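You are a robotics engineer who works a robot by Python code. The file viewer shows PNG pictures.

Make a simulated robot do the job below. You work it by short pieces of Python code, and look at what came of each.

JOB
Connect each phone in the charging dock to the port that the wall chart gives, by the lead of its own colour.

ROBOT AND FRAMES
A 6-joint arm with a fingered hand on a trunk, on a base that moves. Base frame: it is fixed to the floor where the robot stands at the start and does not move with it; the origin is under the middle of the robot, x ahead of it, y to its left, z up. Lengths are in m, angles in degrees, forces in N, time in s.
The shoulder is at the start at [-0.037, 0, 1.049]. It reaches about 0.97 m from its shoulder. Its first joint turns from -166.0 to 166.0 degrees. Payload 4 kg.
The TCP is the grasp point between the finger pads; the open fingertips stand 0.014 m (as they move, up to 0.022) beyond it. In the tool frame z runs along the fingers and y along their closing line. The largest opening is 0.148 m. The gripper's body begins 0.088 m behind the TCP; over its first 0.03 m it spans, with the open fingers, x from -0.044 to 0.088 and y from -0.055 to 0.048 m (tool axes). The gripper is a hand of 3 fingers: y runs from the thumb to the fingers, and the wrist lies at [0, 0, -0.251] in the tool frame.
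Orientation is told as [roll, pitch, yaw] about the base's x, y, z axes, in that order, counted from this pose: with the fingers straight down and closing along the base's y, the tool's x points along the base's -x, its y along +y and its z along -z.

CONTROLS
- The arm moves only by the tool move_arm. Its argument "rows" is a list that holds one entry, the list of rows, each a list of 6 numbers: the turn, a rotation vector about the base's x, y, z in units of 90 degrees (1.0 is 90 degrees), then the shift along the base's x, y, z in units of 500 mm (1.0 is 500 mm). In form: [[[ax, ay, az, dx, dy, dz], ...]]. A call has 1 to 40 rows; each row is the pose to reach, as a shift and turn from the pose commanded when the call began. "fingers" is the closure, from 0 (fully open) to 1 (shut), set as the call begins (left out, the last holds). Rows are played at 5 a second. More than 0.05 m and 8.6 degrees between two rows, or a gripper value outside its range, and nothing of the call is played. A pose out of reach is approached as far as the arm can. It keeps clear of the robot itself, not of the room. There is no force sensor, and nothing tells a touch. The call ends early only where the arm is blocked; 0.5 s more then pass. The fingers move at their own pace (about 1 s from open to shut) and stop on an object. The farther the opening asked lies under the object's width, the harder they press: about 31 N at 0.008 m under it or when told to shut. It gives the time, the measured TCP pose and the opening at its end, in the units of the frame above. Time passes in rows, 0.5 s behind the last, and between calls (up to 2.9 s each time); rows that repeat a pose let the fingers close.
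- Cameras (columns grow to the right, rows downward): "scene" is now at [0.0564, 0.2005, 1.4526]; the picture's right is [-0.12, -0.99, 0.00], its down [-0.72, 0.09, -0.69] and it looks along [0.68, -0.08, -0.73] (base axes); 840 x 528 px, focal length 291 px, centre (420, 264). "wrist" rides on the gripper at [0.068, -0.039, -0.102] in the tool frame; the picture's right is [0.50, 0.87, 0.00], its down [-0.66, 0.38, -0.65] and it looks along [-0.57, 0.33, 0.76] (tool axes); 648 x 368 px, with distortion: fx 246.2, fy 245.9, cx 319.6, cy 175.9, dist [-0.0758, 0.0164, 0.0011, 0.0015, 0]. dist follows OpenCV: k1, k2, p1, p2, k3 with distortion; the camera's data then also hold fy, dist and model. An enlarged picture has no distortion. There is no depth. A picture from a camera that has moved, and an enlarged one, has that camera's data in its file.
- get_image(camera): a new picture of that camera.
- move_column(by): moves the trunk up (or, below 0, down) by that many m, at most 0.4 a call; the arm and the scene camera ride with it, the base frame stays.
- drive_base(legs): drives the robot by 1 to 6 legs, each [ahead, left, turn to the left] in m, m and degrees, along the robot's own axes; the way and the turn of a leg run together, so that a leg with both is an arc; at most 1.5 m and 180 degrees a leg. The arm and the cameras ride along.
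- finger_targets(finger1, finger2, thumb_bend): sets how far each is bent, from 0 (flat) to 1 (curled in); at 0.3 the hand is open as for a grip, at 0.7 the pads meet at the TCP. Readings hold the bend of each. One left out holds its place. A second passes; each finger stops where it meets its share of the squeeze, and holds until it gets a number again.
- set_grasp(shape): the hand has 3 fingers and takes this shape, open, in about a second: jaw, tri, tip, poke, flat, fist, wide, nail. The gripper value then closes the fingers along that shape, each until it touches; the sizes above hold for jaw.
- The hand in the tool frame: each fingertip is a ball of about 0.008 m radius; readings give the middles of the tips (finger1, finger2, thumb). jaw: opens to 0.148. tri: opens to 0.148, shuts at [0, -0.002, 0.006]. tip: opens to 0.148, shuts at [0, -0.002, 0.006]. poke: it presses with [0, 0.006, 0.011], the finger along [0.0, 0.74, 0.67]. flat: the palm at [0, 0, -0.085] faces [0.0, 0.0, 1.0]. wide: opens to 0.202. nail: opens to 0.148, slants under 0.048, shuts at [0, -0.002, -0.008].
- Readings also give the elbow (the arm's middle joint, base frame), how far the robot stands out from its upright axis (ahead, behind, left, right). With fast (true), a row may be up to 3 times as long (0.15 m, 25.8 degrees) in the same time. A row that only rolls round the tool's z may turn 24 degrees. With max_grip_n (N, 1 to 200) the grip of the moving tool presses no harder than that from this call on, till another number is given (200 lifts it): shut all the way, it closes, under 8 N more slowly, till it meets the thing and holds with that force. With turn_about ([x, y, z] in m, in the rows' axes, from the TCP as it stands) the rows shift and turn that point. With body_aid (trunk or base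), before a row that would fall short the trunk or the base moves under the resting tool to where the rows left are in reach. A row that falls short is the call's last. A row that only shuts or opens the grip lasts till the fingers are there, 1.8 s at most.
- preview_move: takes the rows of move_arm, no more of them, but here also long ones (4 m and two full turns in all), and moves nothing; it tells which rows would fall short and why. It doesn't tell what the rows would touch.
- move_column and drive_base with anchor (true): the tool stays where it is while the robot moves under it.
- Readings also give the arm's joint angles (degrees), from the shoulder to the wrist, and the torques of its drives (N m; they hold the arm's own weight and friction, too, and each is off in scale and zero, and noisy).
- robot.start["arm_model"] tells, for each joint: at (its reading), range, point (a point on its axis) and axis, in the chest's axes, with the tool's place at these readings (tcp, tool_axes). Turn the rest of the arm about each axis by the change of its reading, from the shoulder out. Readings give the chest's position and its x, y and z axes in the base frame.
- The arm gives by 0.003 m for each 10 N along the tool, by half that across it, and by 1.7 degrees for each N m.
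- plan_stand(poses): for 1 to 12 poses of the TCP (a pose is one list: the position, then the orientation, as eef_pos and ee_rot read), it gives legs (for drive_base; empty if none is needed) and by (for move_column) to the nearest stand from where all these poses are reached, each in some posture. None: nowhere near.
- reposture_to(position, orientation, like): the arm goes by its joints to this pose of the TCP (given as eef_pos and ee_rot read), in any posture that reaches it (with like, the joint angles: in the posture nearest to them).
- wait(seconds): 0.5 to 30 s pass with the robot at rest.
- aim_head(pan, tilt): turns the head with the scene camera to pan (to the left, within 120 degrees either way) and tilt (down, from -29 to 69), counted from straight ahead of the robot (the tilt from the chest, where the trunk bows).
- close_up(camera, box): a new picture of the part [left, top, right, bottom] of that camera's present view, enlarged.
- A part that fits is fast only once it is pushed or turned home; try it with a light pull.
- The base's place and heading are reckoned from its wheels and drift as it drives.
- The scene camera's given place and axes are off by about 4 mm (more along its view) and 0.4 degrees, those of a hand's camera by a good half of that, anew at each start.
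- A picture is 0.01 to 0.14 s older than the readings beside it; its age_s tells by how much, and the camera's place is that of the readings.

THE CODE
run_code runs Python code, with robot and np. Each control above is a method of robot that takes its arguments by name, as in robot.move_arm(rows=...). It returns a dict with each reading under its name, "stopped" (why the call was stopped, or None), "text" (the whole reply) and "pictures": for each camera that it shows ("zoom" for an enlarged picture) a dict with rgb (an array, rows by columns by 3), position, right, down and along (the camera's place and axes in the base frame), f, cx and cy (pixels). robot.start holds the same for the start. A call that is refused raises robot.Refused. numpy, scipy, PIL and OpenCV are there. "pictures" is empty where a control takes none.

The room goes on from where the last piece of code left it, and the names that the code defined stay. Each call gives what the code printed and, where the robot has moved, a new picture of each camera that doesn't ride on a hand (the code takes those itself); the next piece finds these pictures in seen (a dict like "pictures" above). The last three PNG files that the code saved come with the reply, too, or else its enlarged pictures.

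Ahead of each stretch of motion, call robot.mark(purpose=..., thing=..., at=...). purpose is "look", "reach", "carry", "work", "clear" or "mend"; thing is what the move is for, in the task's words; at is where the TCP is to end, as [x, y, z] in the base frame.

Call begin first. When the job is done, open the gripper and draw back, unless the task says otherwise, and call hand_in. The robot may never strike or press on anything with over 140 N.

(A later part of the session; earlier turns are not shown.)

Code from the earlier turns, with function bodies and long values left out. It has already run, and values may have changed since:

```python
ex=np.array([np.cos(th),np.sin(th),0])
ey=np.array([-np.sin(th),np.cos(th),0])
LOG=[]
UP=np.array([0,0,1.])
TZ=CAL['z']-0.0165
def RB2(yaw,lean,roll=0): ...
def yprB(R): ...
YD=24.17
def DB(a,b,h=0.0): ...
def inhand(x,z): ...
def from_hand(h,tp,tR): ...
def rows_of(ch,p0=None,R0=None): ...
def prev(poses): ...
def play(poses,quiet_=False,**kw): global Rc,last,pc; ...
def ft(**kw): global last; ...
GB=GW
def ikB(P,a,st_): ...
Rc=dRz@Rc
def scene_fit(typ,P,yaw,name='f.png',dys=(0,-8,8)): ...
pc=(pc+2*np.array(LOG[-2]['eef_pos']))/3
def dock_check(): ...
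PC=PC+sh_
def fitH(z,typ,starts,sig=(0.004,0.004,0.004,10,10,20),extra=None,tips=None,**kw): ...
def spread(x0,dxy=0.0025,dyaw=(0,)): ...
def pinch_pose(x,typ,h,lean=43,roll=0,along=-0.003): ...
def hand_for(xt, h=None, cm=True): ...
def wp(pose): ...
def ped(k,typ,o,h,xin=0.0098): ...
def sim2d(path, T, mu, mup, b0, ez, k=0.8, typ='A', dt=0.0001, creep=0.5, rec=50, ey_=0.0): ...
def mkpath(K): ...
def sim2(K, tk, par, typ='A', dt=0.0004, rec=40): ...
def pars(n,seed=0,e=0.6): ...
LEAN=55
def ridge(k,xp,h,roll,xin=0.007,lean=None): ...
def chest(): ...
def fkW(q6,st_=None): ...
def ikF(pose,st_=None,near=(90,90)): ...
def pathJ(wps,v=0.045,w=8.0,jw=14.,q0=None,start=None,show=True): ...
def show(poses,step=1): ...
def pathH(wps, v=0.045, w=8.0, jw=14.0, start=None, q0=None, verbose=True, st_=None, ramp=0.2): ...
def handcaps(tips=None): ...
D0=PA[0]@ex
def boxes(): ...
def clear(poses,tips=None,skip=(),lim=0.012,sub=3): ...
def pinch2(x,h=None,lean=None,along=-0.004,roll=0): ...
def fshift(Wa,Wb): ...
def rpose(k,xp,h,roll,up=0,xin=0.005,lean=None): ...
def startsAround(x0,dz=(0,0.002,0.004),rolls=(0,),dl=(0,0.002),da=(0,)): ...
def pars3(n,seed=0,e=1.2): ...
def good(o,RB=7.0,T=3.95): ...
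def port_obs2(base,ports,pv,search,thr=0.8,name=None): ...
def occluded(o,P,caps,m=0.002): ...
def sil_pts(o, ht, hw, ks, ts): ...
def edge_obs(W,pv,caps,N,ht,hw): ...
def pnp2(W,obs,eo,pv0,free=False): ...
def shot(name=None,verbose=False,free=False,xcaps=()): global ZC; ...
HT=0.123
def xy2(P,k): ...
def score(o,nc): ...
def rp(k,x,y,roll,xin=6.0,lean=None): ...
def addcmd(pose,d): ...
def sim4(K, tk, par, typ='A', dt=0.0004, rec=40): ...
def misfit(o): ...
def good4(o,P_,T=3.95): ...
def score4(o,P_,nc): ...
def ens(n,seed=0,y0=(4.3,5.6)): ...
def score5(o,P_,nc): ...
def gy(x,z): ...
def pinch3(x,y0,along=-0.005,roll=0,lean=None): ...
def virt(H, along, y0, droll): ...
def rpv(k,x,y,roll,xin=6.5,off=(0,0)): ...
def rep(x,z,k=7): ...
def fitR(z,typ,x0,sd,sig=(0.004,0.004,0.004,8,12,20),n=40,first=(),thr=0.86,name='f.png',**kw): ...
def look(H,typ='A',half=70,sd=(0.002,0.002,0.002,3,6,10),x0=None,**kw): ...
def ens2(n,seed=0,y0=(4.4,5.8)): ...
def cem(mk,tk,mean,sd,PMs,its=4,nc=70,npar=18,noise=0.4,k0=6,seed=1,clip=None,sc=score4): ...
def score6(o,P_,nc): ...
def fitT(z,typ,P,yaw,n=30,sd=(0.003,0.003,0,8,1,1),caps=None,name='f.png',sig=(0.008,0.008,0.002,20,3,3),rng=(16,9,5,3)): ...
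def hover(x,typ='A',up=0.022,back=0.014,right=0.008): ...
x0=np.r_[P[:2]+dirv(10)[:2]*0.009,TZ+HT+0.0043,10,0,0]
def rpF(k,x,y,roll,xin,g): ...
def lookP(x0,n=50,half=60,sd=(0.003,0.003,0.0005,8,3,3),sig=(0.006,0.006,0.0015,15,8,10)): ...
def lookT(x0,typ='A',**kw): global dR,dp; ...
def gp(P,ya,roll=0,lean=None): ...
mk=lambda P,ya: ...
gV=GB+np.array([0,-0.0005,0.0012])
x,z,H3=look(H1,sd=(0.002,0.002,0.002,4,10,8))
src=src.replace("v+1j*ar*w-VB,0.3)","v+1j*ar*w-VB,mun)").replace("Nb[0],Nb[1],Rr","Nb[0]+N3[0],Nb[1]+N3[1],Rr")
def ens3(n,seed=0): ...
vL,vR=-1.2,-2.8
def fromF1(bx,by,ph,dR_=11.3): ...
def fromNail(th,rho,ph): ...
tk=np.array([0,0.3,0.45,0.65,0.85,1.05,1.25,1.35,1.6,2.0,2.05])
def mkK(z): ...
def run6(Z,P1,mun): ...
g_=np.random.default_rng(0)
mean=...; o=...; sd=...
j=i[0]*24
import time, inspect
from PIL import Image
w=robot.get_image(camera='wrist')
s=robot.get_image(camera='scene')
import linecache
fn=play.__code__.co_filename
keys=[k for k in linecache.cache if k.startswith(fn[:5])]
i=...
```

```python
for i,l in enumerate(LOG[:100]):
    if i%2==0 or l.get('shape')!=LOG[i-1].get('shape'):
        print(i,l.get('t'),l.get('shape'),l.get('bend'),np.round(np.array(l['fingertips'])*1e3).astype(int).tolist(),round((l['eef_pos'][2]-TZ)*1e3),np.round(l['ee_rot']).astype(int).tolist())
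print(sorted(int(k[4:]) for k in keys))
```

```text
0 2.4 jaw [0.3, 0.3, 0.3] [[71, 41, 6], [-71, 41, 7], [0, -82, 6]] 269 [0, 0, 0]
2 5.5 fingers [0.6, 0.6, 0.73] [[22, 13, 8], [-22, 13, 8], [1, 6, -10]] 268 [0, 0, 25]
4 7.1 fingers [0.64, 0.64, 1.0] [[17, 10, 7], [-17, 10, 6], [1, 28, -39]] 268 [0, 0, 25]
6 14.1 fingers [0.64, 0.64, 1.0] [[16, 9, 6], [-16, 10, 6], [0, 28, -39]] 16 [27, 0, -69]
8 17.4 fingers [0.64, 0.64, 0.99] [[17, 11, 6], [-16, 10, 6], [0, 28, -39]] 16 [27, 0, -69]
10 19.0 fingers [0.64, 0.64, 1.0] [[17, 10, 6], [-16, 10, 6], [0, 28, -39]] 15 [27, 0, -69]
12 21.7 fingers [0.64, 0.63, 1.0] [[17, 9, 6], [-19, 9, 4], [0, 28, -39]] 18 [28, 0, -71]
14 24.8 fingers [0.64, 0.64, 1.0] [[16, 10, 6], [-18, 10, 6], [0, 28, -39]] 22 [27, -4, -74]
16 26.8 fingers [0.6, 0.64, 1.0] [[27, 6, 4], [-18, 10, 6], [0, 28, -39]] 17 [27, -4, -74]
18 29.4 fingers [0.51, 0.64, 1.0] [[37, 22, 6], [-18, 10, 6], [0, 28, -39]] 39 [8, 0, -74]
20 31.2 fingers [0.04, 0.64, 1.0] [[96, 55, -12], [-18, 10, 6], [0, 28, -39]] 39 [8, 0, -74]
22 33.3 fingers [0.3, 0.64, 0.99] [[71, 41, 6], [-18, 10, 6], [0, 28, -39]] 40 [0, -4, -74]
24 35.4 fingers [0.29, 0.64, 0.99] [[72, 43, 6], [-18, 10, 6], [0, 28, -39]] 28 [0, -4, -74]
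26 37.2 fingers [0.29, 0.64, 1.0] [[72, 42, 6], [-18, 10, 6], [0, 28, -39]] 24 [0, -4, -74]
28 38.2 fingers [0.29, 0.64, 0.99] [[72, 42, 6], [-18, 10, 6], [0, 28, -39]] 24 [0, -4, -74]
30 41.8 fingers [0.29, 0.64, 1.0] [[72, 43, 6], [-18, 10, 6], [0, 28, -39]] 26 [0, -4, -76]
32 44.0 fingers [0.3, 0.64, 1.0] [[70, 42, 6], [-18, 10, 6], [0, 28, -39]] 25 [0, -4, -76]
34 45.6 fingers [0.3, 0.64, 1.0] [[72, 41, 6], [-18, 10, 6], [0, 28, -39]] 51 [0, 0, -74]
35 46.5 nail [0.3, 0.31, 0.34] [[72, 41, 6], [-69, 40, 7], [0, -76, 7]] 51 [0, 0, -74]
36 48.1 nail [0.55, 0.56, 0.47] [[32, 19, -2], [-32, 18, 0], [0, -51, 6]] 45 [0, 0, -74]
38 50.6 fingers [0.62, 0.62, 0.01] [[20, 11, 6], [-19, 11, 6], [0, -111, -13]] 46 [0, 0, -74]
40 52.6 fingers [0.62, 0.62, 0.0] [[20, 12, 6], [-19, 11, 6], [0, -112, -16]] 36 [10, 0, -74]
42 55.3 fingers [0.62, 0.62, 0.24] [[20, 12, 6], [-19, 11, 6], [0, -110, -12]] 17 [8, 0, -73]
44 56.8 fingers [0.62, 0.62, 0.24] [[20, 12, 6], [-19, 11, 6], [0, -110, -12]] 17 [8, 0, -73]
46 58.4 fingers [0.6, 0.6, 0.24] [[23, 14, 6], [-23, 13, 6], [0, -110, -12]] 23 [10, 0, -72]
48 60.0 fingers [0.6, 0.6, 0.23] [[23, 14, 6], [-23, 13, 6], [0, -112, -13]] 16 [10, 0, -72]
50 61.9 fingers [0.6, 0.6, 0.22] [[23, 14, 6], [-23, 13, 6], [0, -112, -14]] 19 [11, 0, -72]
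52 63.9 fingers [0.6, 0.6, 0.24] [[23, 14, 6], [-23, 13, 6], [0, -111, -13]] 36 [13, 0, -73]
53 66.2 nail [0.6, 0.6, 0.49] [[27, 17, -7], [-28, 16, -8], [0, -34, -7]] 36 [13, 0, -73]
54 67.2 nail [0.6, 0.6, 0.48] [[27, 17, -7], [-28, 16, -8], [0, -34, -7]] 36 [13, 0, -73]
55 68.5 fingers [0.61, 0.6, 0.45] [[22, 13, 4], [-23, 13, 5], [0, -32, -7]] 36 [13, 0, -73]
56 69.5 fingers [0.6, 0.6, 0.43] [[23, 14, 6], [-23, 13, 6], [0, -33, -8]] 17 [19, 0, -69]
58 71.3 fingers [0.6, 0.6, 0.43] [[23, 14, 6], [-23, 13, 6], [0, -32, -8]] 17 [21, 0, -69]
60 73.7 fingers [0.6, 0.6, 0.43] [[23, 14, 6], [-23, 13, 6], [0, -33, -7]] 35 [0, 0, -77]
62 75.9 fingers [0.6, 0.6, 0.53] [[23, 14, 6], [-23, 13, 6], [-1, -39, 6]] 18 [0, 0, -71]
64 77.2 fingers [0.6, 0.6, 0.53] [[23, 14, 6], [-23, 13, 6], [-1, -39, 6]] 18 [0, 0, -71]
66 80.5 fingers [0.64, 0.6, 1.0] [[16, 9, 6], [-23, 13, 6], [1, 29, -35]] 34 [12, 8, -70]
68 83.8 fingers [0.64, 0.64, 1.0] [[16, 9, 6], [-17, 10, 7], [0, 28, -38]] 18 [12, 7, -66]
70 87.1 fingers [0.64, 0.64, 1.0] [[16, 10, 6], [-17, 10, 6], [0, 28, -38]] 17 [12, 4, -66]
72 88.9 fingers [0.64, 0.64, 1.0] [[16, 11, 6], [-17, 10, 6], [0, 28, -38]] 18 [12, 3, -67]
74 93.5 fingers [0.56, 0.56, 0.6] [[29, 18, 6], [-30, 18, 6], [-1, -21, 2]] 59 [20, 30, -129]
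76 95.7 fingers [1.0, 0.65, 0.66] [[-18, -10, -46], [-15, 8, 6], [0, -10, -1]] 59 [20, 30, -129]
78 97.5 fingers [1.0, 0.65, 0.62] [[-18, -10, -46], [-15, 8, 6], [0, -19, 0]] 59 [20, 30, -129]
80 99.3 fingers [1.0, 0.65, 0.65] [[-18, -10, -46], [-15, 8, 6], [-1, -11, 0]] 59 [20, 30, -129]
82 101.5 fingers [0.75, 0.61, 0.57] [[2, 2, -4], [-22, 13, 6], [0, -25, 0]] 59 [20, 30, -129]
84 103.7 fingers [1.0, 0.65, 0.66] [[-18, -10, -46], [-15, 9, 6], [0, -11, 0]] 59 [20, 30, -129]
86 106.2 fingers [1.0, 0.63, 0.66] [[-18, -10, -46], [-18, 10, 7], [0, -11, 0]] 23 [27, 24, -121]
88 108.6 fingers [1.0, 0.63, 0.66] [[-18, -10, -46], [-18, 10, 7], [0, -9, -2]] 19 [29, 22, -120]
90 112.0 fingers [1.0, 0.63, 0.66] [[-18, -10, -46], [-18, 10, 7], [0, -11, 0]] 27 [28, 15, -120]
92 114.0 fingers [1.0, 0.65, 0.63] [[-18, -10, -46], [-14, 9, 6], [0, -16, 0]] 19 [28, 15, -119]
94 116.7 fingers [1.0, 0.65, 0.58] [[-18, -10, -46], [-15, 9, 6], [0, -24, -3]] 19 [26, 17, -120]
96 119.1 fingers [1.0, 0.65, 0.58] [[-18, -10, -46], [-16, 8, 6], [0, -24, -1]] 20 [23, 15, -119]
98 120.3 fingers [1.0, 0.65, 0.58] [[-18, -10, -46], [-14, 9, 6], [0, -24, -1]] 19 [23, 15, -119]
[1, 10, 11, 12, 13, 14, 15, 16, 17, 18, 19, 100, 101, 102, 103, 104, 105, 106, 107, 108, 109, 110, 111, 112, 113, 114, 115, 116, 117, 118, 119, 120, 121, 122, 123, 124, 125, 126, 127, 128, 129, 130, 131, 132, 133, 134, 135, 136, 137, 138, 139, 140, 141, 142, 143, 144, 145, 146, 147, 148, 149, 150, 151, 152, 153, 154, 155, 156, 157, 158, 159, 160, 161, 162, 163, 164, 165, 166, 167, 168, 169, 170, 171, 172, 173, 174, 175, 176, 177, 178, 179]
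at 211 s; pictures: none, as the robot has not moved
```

```python
keys=sorted([k for k in linecache.cache if k.startswith('code')],key=lambda k:int(k[4:]))
print(len(keys))
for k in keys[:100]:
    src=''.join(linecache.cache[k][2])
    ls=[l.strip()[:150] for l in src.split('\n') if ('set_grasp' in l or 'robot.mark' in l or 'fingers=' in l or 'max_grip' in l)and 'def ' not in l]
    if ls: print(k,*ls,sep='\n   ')
```

```text
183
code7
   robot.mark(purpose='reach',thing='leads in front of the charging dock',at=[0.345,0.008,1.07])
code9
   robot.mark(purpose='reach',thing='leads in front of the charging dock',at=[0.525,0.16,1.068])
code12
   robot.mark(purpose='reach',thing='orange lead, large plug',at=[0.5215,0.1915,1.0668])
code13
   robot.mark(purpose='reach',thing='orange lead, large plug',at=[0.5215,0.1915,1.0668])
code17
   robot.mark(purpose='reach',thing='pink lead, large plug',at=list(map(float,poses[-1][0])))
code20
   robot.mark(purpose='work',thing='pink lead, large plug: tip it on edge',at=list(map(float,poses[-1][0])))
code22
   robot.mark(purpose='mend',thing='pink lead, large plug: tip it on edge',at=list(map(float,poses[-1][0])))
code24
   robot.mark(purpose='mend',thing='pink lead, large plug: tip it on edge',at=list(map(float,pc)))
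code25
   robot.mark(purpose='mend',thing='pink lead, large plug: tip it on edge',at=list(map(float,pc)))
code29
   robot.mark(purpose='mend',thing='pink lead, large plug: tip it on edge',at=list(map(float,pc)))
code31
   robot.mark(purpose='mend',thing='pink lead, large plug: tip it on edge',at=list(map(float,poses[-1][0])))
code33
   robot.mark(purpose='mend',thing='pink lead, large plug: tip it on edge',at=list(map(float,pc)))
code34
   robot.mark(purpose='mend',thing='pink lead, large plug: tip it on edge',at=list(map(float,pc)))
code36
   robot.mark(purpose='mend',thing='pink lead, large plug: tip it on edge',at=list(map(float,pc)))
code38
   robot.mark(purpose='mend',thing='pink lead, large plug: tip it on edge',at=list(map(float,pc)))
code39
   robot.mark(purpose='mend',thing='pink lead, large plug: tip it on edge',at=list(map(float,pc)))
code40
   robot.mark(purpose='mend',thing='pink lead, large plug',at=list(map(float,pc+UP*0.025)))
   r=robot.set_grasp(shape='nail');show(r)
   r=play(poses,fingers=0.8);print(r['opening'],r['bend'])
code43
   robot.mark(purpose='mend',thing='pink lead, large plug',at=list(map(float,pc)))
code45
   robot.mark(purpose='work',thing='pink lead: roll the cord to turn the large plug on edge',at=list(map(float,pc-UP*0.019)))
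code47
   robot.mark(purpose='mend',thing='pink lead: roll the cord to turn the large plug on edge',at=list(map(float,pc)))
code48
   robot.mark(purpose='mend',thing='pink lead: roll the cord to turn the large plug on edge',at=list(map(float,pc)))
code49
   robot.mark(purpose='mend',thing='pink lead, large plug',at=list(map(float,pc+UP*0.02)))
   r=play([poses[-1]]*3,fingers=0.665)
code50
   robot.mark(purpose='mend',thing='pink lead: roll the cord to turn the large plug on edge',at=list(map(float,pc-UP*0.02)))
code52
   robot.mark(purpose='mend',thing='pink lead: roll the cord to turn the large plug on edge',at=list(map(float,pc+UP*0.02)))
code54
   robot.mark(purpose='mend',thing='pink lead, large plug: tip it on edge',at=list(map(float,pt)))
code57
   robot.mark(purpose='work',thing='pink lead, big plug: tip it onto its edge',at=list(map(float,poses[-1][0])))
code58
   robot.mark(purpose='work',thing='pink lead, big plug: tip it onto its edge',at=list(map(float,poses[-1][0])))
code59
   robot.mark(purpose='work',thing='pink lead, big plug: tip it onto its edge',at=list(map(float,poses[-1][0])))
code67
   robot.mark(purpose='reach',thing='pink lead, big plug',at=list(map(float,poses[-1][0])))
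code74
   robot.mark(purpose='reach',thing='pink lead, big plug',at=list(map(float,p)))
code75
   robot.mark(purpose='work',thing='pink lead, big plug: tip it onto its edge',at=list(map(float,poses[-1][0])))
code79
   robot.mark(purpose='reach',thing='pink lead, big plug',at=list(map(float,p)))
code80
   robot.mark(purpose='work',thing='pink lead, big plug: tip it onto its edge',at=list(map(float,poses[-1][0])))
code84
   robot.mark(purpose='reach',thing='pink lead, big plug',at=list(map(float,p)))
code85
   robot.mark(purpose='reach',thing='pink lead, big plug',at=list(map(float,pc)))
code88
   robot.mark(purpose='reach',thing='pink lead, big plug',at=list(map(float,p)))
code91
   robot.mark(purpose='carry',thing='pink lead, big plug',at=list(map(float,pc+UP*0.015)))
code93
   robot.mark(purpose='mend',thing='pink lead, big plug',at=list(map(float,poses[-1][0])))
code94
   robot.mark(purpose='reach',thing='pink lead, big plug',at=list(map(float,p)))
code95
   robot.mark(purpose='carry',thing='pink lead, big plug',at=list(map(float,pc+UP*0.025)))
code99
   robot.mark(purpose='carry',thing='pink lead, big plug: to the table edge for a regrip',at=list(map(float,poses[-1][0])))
at 211 s; pictures: none, as the robot has not moved
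```

```python
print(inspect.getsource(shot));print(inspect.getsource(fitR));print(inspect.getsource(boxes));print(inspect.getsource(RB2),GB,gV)
rep(x,z)
p1=pc+ey*0.0027-UP*0.0006;p2=pc+ey*0.0045-UP*0.0036
robot.mark(purpose='mend',thing='orange lead, dock plug (hold it down on the phone)',at=p2.tolist())
play([(p1,Rc),(p2,Rc)])
x0=x.copy();x0[2]=TZ+HT+0.0039;x0[4]=0;x0[5]=0
x,z,H3=look(None,x0=x0,sd=(0.002,0.002,0.001,4,5,5));rep(x,z);print(x[3:]-[YD,0,0])
```

```text
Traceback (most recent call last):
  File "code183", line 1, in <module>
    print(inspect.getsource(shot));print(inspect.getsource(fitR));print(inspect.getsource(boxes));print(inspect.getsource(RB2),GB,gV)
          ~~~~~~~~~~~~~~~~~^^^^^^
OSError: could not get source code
at 211 s; pictures: none, as the robot has not moved
```

```python
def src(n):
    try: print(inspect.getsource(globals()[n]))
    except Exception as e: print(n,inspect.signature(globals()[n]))
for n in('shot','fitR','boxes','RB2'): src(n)
print(GB,gV)
rep(x,z)
p1=pc+ey*0.0027-UP*0.0006;p2=pc+ey*0.0045-UP*0.0036
robot.mark(purpose='mend',thing='orange lead, dock plug (hold it down on the phone)',at=p2.tolist())
play([(p1,Rc),(p2,Rc)])
x0=x.copy();x0[2]=TZ+HT+0.0039;x0[4]=0;x0[5]=0
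x,z,H3=look(None,x0=x0,sd=(0.002,0.002,0.001,4,5,5));rep(x,z);print(x[3:]-[YD,0,0])
```

```text
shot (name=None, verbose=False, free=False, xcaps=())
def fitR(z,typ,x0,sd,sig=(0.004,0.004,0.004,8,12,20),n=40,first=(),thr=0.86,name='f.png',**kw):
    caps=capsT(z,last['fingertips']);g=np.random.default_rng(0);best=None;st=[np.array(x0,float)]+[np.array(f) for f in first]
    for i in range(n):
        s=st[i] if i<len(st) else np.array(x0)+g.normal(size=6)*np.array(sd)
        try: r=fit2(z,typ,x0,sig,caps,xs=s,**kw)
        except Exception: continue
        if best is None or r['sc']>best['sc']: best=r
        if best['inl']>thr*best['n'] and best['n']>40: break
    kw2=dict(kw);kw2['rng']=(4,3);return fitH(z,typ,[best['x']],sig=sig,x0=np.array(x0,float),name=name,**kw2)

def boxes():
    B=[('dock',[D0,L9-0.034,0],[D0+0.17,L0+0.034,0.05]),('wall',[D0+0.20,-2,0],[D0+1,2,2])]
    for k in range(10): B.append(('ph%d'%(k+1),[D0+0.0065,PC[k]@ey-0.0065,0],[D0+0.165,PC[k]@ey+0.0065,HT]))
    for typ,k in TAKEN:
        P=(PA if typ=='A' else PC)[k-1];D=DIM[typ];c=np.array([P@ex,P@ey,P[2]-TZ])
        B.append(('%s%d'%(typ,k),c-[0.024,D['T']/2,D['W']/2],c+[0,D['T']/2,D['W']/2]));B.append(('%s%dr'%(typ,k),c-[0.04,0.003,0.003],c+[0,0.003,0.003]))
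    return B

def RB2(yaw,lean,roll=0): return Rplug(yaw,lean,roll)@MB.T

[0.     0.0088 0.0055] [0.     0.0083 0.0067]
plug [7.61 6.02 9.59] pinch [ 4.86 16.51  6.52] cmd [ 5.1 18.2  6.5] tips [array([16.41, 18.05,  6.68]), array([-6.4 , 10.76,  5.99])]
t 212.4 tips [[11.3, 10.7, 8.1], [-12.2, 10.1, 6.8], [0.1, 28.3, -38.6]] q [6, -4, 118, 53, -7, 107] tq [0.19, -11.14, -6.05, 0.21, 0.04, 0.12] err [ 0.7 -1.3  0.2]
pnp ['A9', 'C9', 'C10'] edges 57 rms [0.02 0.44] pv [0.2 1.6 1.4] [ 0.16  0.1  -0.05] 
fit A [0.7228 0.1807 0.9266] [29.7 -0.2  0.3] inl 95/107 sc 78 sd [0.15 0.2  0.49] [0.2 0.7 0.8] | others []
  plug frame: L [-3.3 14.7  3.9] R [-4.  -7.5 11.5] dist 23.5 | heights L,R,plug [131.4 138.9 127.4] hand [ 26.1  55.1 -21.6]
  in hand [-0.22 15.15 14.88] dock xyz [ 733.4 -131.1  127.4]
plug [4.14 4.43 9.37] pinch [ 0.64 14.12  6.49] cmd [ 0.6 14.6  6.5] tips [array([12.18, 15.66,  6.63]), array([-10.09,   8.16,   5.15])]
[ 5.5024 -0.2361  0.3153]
at 212 s; pictures: scene, f.png, w.png
```

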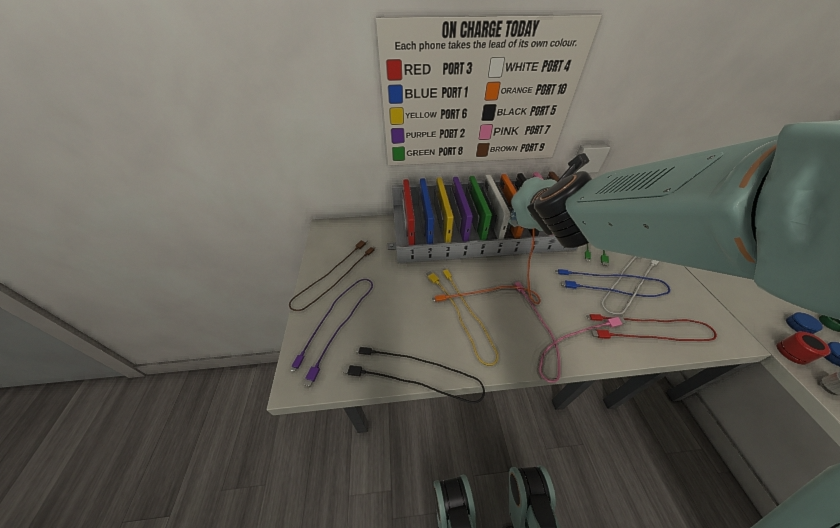

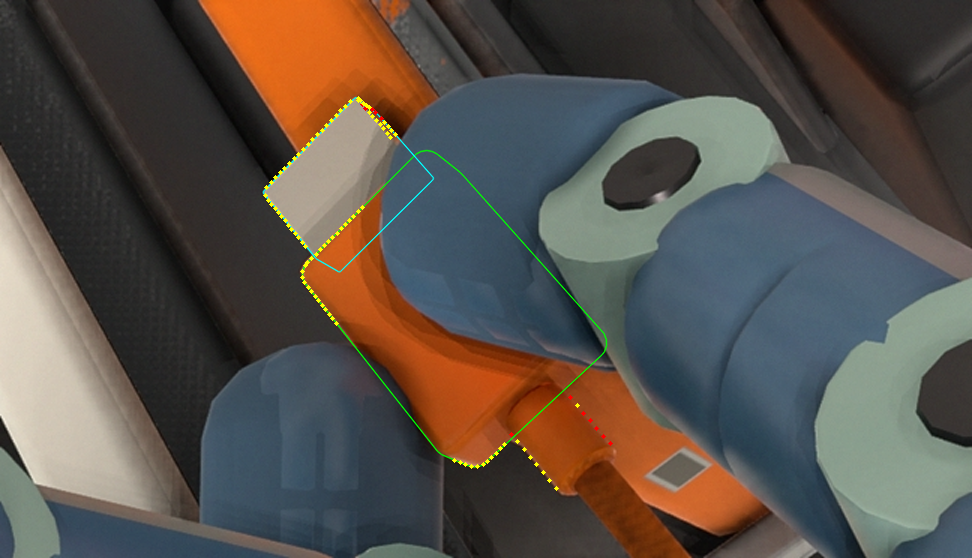

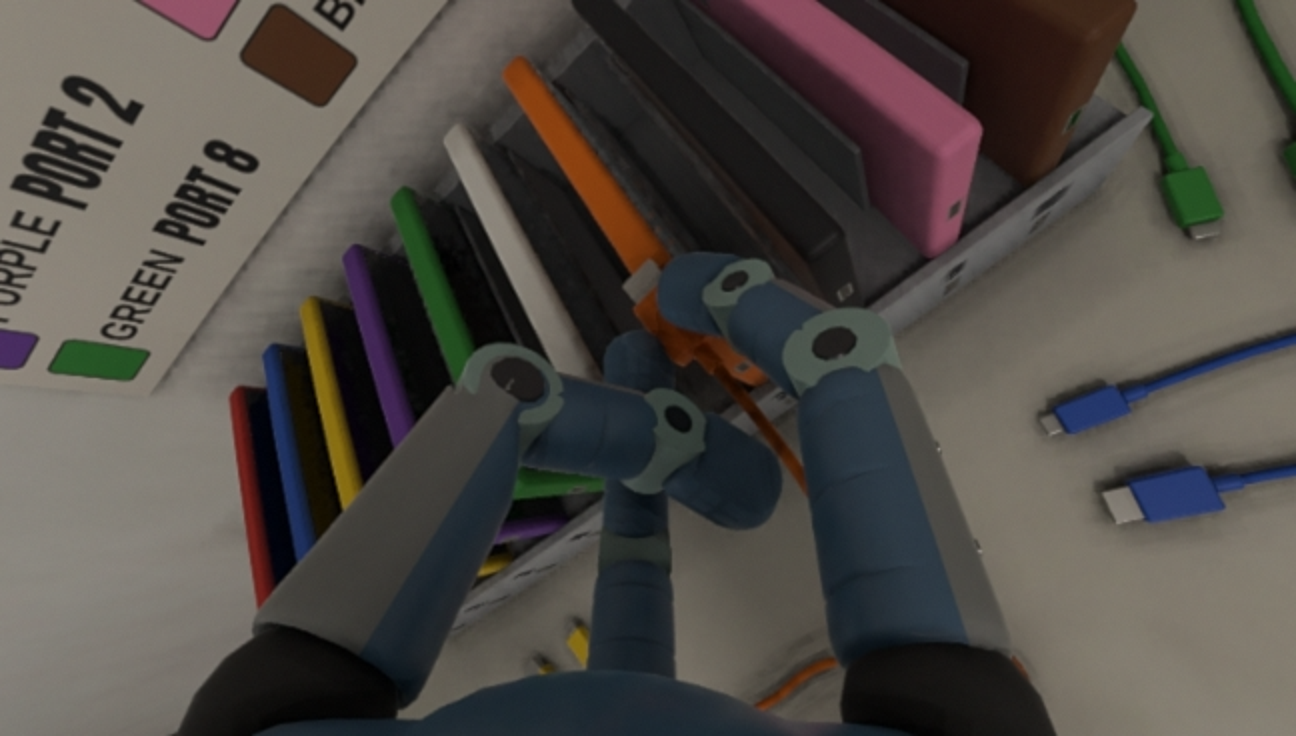

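```python
g1=np.array([0.0113,0.0107,0.0081])
print('cmd F1 now',xy2(pc+Rc@g1,7),yprB(Rc))
def rF(x_,y_,roll,xin=6.7,k=7,g=g1,ya=1.8):
    P=ex*(D0+0.0065+xin/1e3)+ey*(PC[k-1]@ey+0.0062-x_/1e3)+UP*(TZ+HT+y_/1e3);R=RB2(YD+ya,LEAN,-roll);return P-R@g,R
c0=xy2(pc+Rc@g1,7)
a1=rF(c0[0]-2.4,c0[1]-1.4,32);a2=rF(c0[0]-6.0,c0[1]-1.8,47);a3=rF(c0[0]-10.5,c0[1]-1.8,63)
tipsO=[g1,np.array([-0.0208,0.0122,0.006]),np.array(last['fingertips'][2])]
for a in(a1,a2,a3): print(np.round(ikF(a,chest())),[xy2(a[0]+a[1]@t,7) for t in tipsO[:2]])
clear([a1,a2,a3],tipsO,lim=0.015)
for a in(a2,a3): clear([a],tipsO,sub=1,lim=0.015)
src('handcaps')
```

```text
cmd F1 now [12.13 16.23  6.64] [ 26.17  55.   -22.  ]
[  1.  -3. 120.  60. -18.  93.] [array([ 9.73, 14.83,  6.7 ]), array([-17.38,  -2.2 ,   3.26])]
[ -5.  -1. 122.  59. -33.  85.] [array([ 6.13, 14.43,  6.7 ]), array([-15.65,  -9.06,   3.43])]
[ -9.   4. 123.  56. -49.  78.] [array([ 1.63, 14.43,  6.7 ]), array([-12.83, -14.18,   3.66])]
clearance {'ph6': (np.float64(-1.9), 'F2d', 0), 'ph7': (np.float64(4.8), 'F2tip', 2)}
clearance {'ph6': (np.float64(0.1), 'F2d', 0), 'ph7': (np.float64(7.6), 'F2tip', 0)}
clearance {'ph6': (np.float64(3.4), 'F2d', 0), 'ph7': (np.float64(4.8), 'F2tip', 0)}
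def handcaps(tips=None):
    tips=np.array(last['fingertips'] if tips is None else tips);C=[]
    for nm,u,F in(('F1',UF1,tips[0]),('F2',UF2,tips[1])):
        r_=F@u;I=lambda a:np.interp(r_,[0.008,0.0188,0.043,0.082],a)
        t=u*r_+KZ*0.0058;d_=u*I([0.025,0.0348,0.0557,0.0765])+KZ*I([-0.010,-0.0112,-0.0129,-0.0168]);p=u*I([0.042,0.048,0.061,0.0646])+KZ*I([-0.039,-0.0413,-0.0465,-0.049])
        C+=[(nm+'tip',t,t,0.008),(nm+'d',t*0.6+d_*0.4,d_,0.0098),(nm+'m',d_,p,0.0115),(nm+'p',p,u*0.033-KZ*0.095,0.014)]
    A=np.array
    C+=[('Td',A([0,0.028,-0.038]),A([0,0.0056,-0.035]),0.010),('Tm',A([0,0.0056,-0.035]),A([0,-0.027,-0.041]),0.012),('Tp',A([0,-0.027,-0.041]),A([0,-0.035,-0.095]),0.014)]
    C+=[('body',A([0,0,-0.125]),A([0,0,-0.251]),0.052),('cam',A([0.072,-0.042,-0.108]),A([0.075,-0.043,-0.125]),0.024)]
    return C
at 212 s; pictures: none, as the robot has not moved
```

```python
robot.mark(purpose='work',thing='orange lead, dock plug (turn the grip onto its faces)',at=a3[0].tolist())
play([rF(c0[0]-1.2,c0[1]-0.8,27),a1])
ft(finger2=0.625)
play([rF(c0[0]-4.2,c0[1]-1.7,39.5),a2])
x0=x.copy();x0[:3]+=ey*0.002
x,z,H3=look(None,x0=x0,sd=(0.002,0.002,0.001,4,5,5));rep(x,z);print(x[3:]-[YD,0,0])
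```

```text
t 213.2 tips [[13.1, 11.3, 7.7], [-12.2, 10.1, 6.8], [-0.6, 29.9, -37.5]] q [1, -4, 119, 60, -18, 93] tq [-0.12, -11.17, -6.0, -0.07, 0.01, 0.17] err [0.5 1.2 1.5]
t 214.1 bend [0.64, 0.63, 1.0] tips [[13.0, 9.7, 8.3], [-16.4, 13.6, 7.0], [-0.1, 28.2, -38.6]] 
t 215.0 tips [[13.8, 9.8, 8.8], [-16.8, 13.3, 6.8], [-0.7, 27.7, -38.1]] q [-4, -1, 121, 59, -33, 85] tq [1.18, -12.72, -6.85, -0.41, -0.37, 0.16] err [-0.4  0.5  1.9]
pnp ['C10'] edges 96 rms [0.01 0.22] pv [0.4 2.  0.4] [-0.02  0.24 -0.09] 
fit A [0.7228 0.1829 0.9267] [29.8 -0.1  0.1] inl 135/143 sc 118 sd [0.2  0.03 0.37] [0.2 0.5 0.7] | others []
  plug frame: L [ -5.1  16.2 -11.7] R [-2.8 -3.7 11.8] dist 30.9 | heights L,R,plug [115.8 139.2 127.5] hand [ 25.9  55.3 -46.6]
  in hand [ 2.6  12.7  13.37] dock xyz [ 734.3 -129.   127.5]
plug [ 2.09  4.46 10.26] pinch [-5.02  7.69  7.09] cmd [-3.63  8.08  6.65] tips [array([ 6.23, 16.02,  8.27]), array([-13.42,  -7.4 ,   4.04])]
[ 5.6032 -0.0577  0.1378]
at 215 s; pictures: scene, f.png, w.png
```

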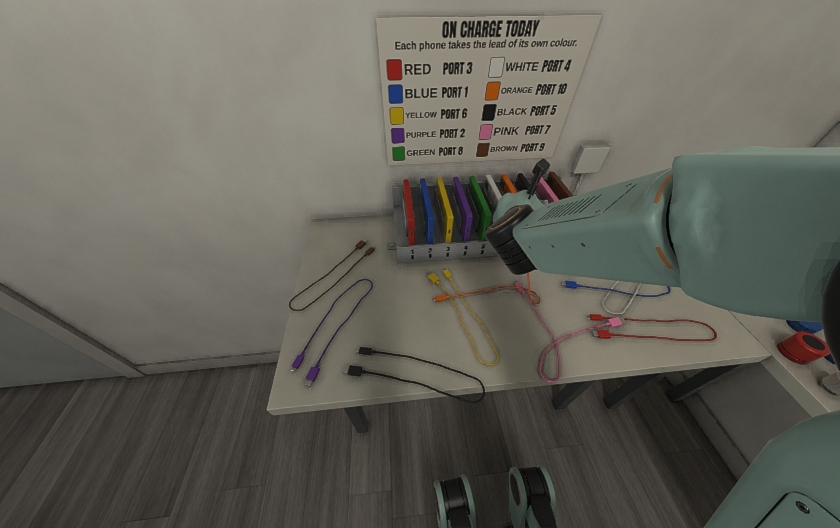

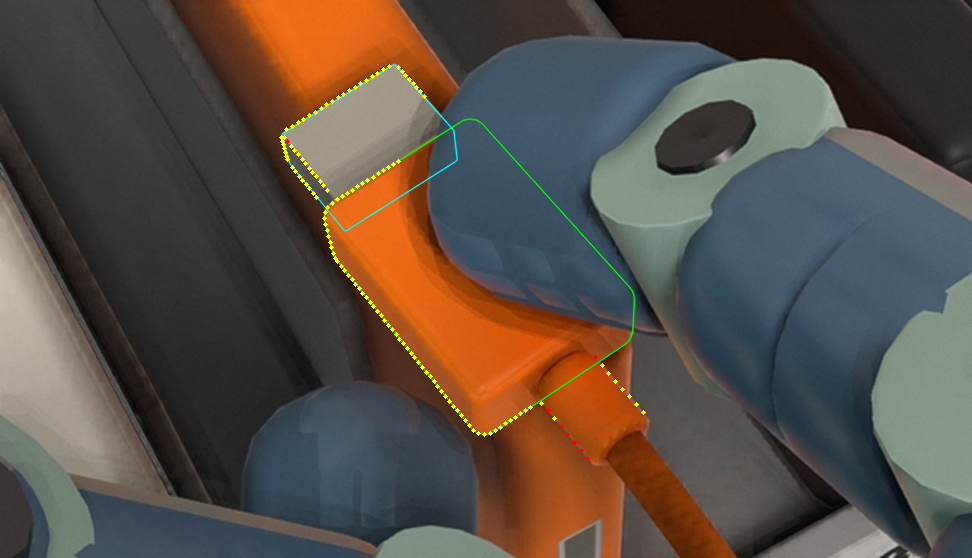

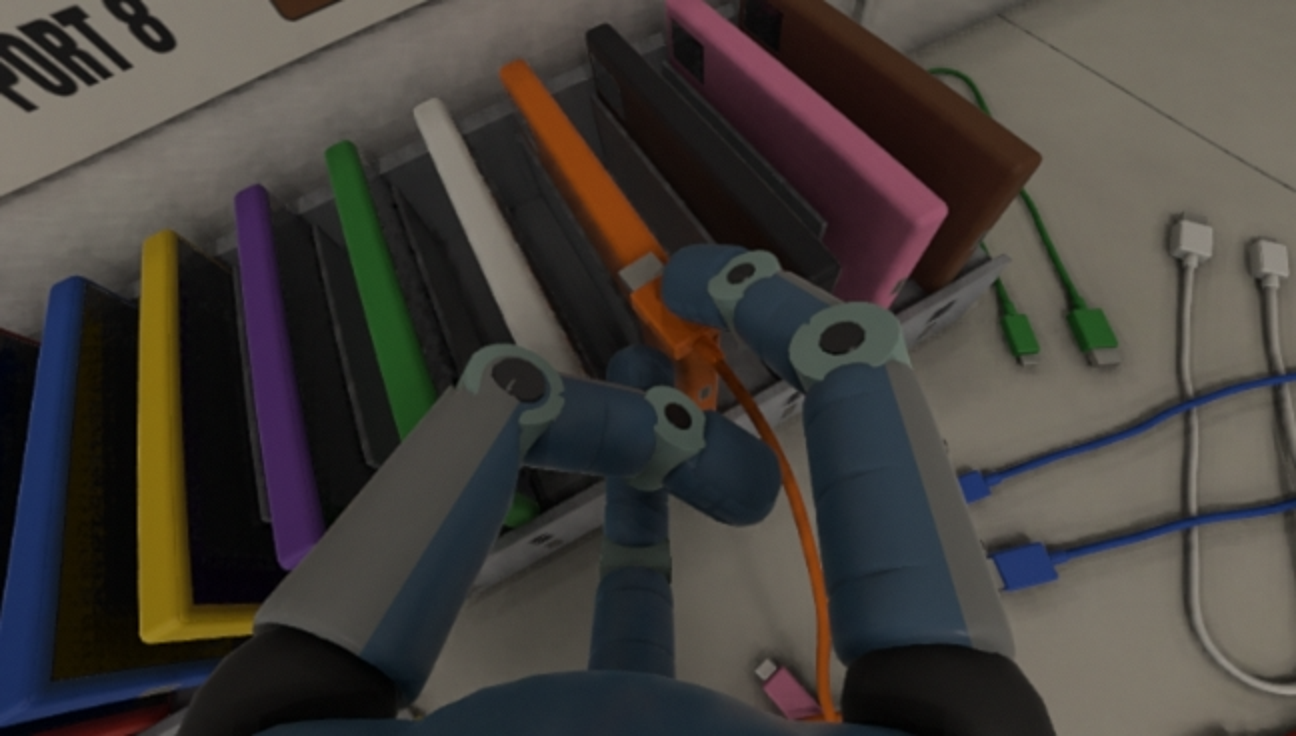

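```python
a3=rF(2.3,c0[1]-1.8,65,xin=6.2)
poses=[rF(4.9,c0[1]-1.8,53,xin=6.5),rF(3.5,c0[1]-1.8,59.5,xin=6.3),a3]
play(poses,max_grip_n=14)
x0=x.copy();x0[:3]+=ey*0.0015
x,z,H3=look(None,x0=x0,sd=(0.002,0.002,0.001,4,5,5));rep(x,z);print(x[3:]-[YD,0,0])
```

```text
t 216.1 tips [[14.0, 11.3, 9.5], [-16.8, 13.3, 6.8], [-0.1, 29.2, -38.5]] q [-9, 4, 124, 55, -50, 78] tq [1.21, -13.8, -6.42, -0.46, -0.52, 0.16] err [-0.6  0.2 -0.7]
pnp ['A6', 'C3'] edges 72 rms [0.02 0.42] pv [-0.6  2.4  1. ] [ 0.03  0.25 -0.11] 
fit A [0.7211 0.184  0.9265] [30.3  0.4 -0.8] inl 151/154 sc 137 sd [0.23 0.06 0.27] [0.2 0.3 0.6] | others []
  plug frame: L [ -6.   11.9 -16.6] R [-3.4 -2.  11. ] dist 31.0 | heights L,R,plug [110.4 138.3 127.3] hand [ 26.3  54.9 -64.4]
  in hand [ 3.2  11.79 13.38] dock xyz [ 733.3 -127.4  127.3]
plug [0.44 4.27 9.22] pinch [-6.88  4.29  5.51] cmd [-5.03  5.38  6.23] tips [array([ 2.84, 15.14,  6.42]), array([-10.24, -12.68,   2.56])]
[ 6.0959  0.4212 -0.8217]
at 216 s; pictures: scene, f.png, w.png
```

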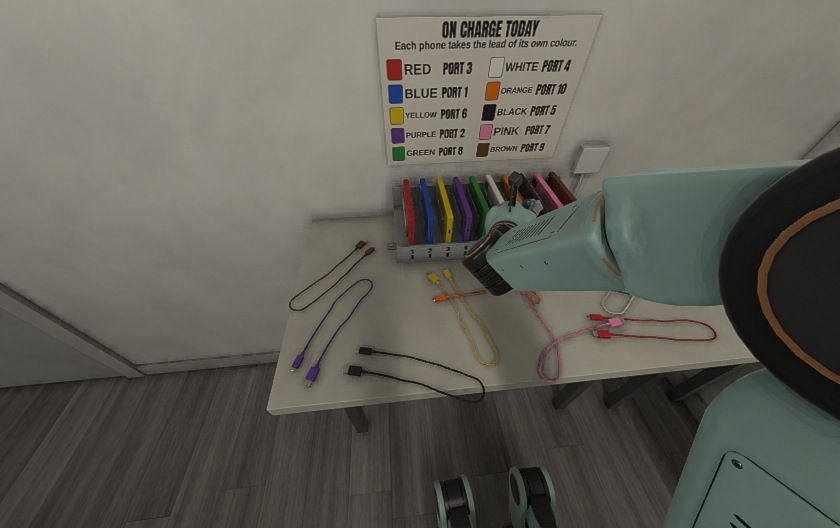

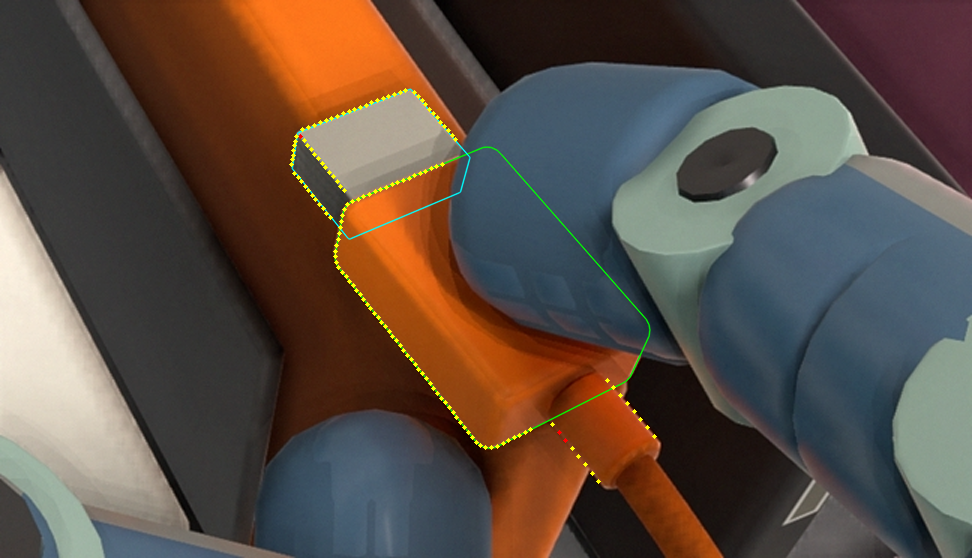

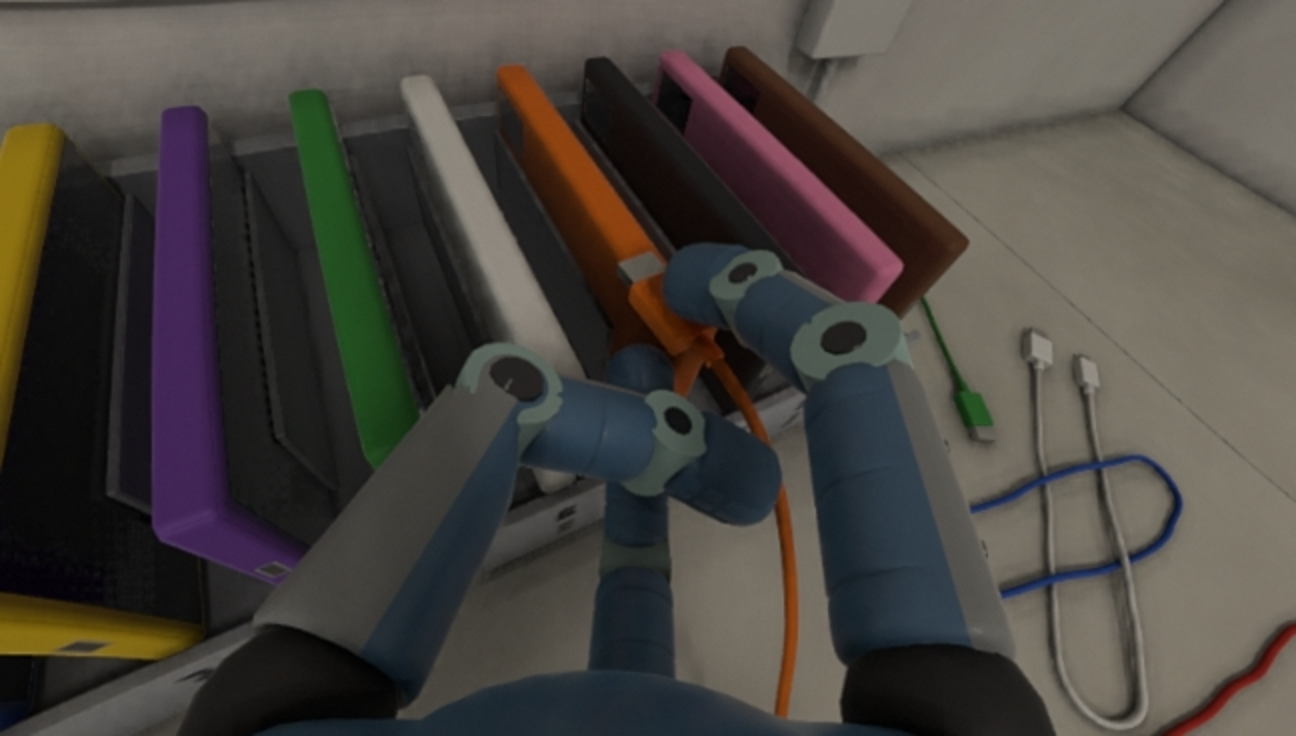

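```python
a4=rF(0.7,c0[1]-1.6,71,xin=6.2)
play([a4])
ft(finger1=0.69,finger2=0.70)
x0=x.copy();x0[:3]+=ey*0.001
x,z,H3=look(None,x0=x0,sd=(0.002,0.002,0.002,4,5,12));rep(x,z);print(x[3:]-[YD,0,0])
```

```text
t 216.8 tips [[14.0, 11.3, 9.5], [-15.6, 13.1, 7.7], [-0.1, 29.2, -38.5]] q [-10, 6, 124, 54, -56, 75] tq [1.08, -14.34, -6.12, -0.32, -0.71, 0.17] err [ 0.2  0.6 -0.2]
t 218.8 bend [0.7, 0.64, 1.0] tips [[8.0, 1.9, 6.0], [-16.7, 7.6, 8.4], [0.1, 27.4, -39.2]] 
pnp ['C4'] edges 73 rms [0.03 0.51] pv [0.5 1.6 0.5] [ 0.  -0.1 -0. ] 
fit A [0.7191 0.1902 0.9255] [ 25.3  -1.8 -29.3] inl 99/108 sc 83 sd [0.41 0.19 0.51] [0.4 0.6 0.7] | others []
  plug frame: L [-2.2 13.2 -9.8] R [-1.6 -1.2 11.2] dist 25.5 | heights L,R,plug [111.4 136.7 126.3] hand [ 26.6  54.1 -71. ]
  in hand [-0.41  7.37 10.88] dock xyz [ 734.  -120.9  126.3]
plug [-6.05  3.32  9.95] pinch [-7.39  4.28  5.98] cmd [-5.64  4.86  6.26] tips [array([-10.18,  13.65,   9.02]), array([-12.45, -11.67,   7.53])]
[  1.1482  -1.8131 -29.2847]
at 219 s; pictures: scene, f.png, w.png
```

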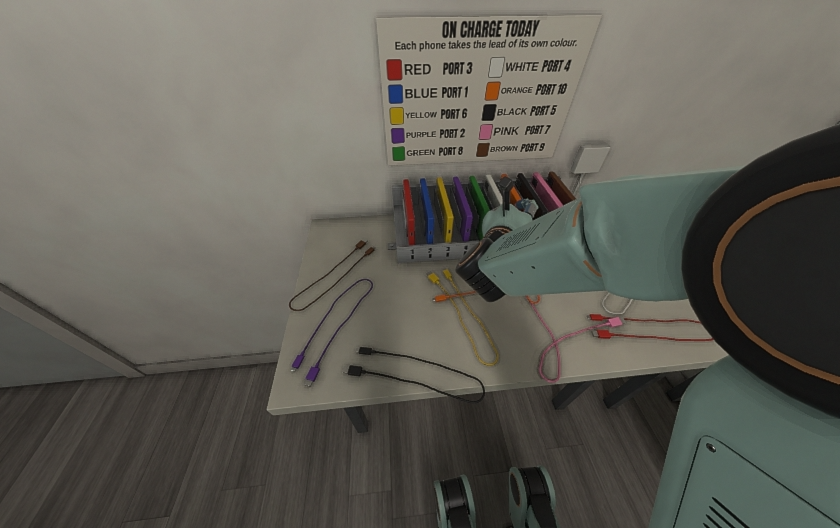

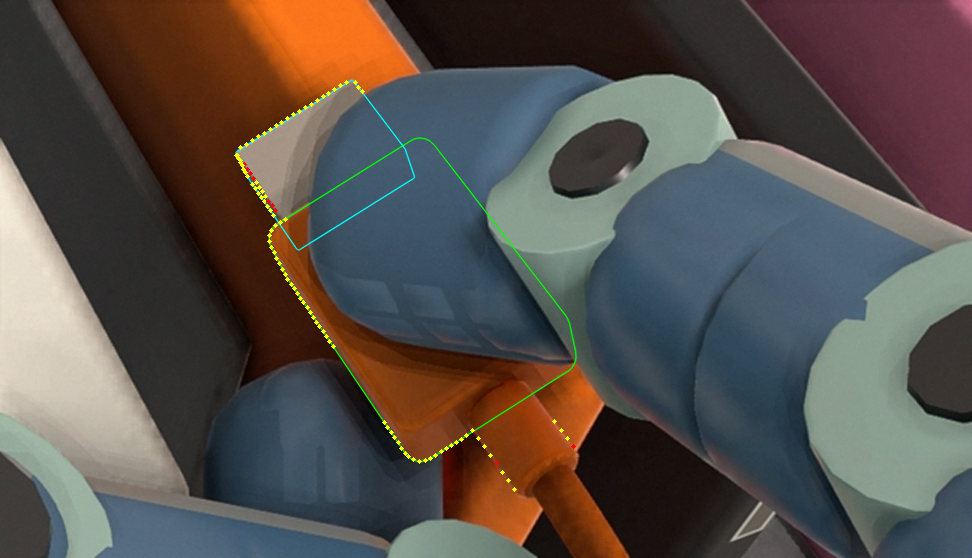

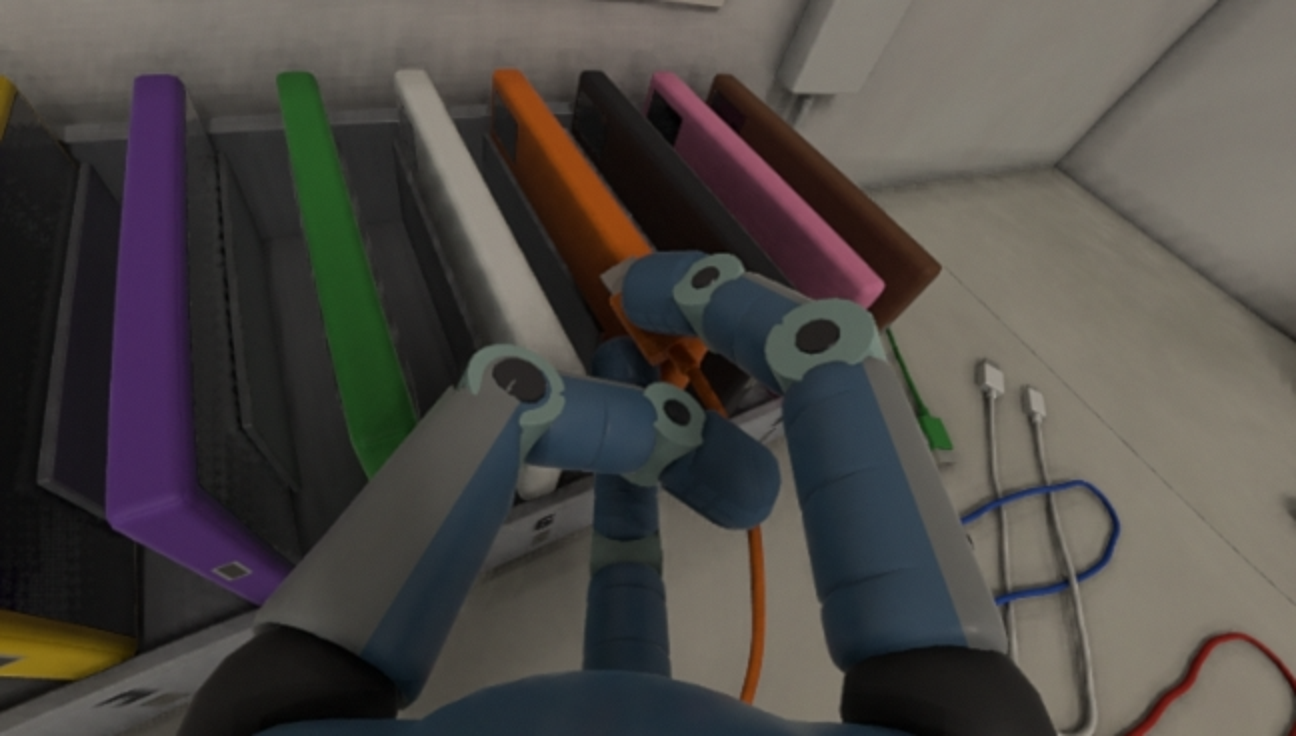

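```python
ft(finger2=0.70)
x0=x.copy();x0[5]=-10
x,z,H3=look(None,x0=x0,sd=(0.002,0.002,0.002,4,5,14));rep(x,z);print(x[3:]-[YD,0,0]);print(last['text'])
```

```text
t 219.8 bend [0.69, 0.67, 1.0] tips [[10.6, 2.5, 5.7], [-10.9, 6.4, 6.5], [-0.6, 26.7, -43.1]] 
pnp ['C4'] edges 69 rms [0.02 0.56] pv [0.6 1.5 0.4] [ 0.05 -0.07  0.03] 
fit A [0.7197 0.1885 0.9278] [23.4 -1.2 -2.9] inl 92/95 sc 79 sd [0.49 0.19 0.55] [0.4 0.5 0.8] | others []
  plug frame: L [ -3.3   8.8 -10.8] R [-1.9  4.2 10.6] dist 21.9 | heights L,R,plug [117.4 139.  128.6] hand [ 26.8  54.  -71. ]
  in hand [ 2.36  8.13 11.03] dock xyz [ 733.8 -122.6  128.6]
plug [-4.34  5.56  9.75] pinch [-7.25  4.13  6.04] cmd [-5.64  4.86  6.26] tips [array([-8.87, 15.85,  8.55]), array([-12.37,  -5.65,   6.74])]
[-0.808  -1.2133 -2.9206]
t: 219.8
eef_pos: [0.7113, 0.1973, 0.9299]
ee_rot: [-54.2, 70.9, 116.6]
opening: 0.0398
shape: fingers
bend: [0.69, 0.67, 1.0]
fingertips: [[0.0106, 0.0025, 0.0057], [-0.0109, 0.0064, 0.0065], [-0.0006, 0.0267, -0.0431]]
joint angles: [-10.0, 6.3, 0.0, 123.7, 53.9, -55.6, 74.7]
joint torques: [0.45, -15.56, -0.43, -6.06, -0.48, -0.67, 0.1]
elbow: [0.2802, 0.0883, 1.2336]
trunk travel left (down, up): [-0.05, 0.267]
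robot x, y, heading: [0.1574, 0.0183, 24.6]
stands out: [0.596, 0.314, 0.344, 0.26]
chest position: [0.1108, -0.0045, 0.9016]
chest axes: [[0.8825, 0.4067, -0.2361], [-0.4185, 0.9082, 0.0], [0.2144, 0.0988, 0.9717]]
head pan, tilt: [-6.8, 46.6]
at 220 s; pictures: scene, f.png, w.png
```

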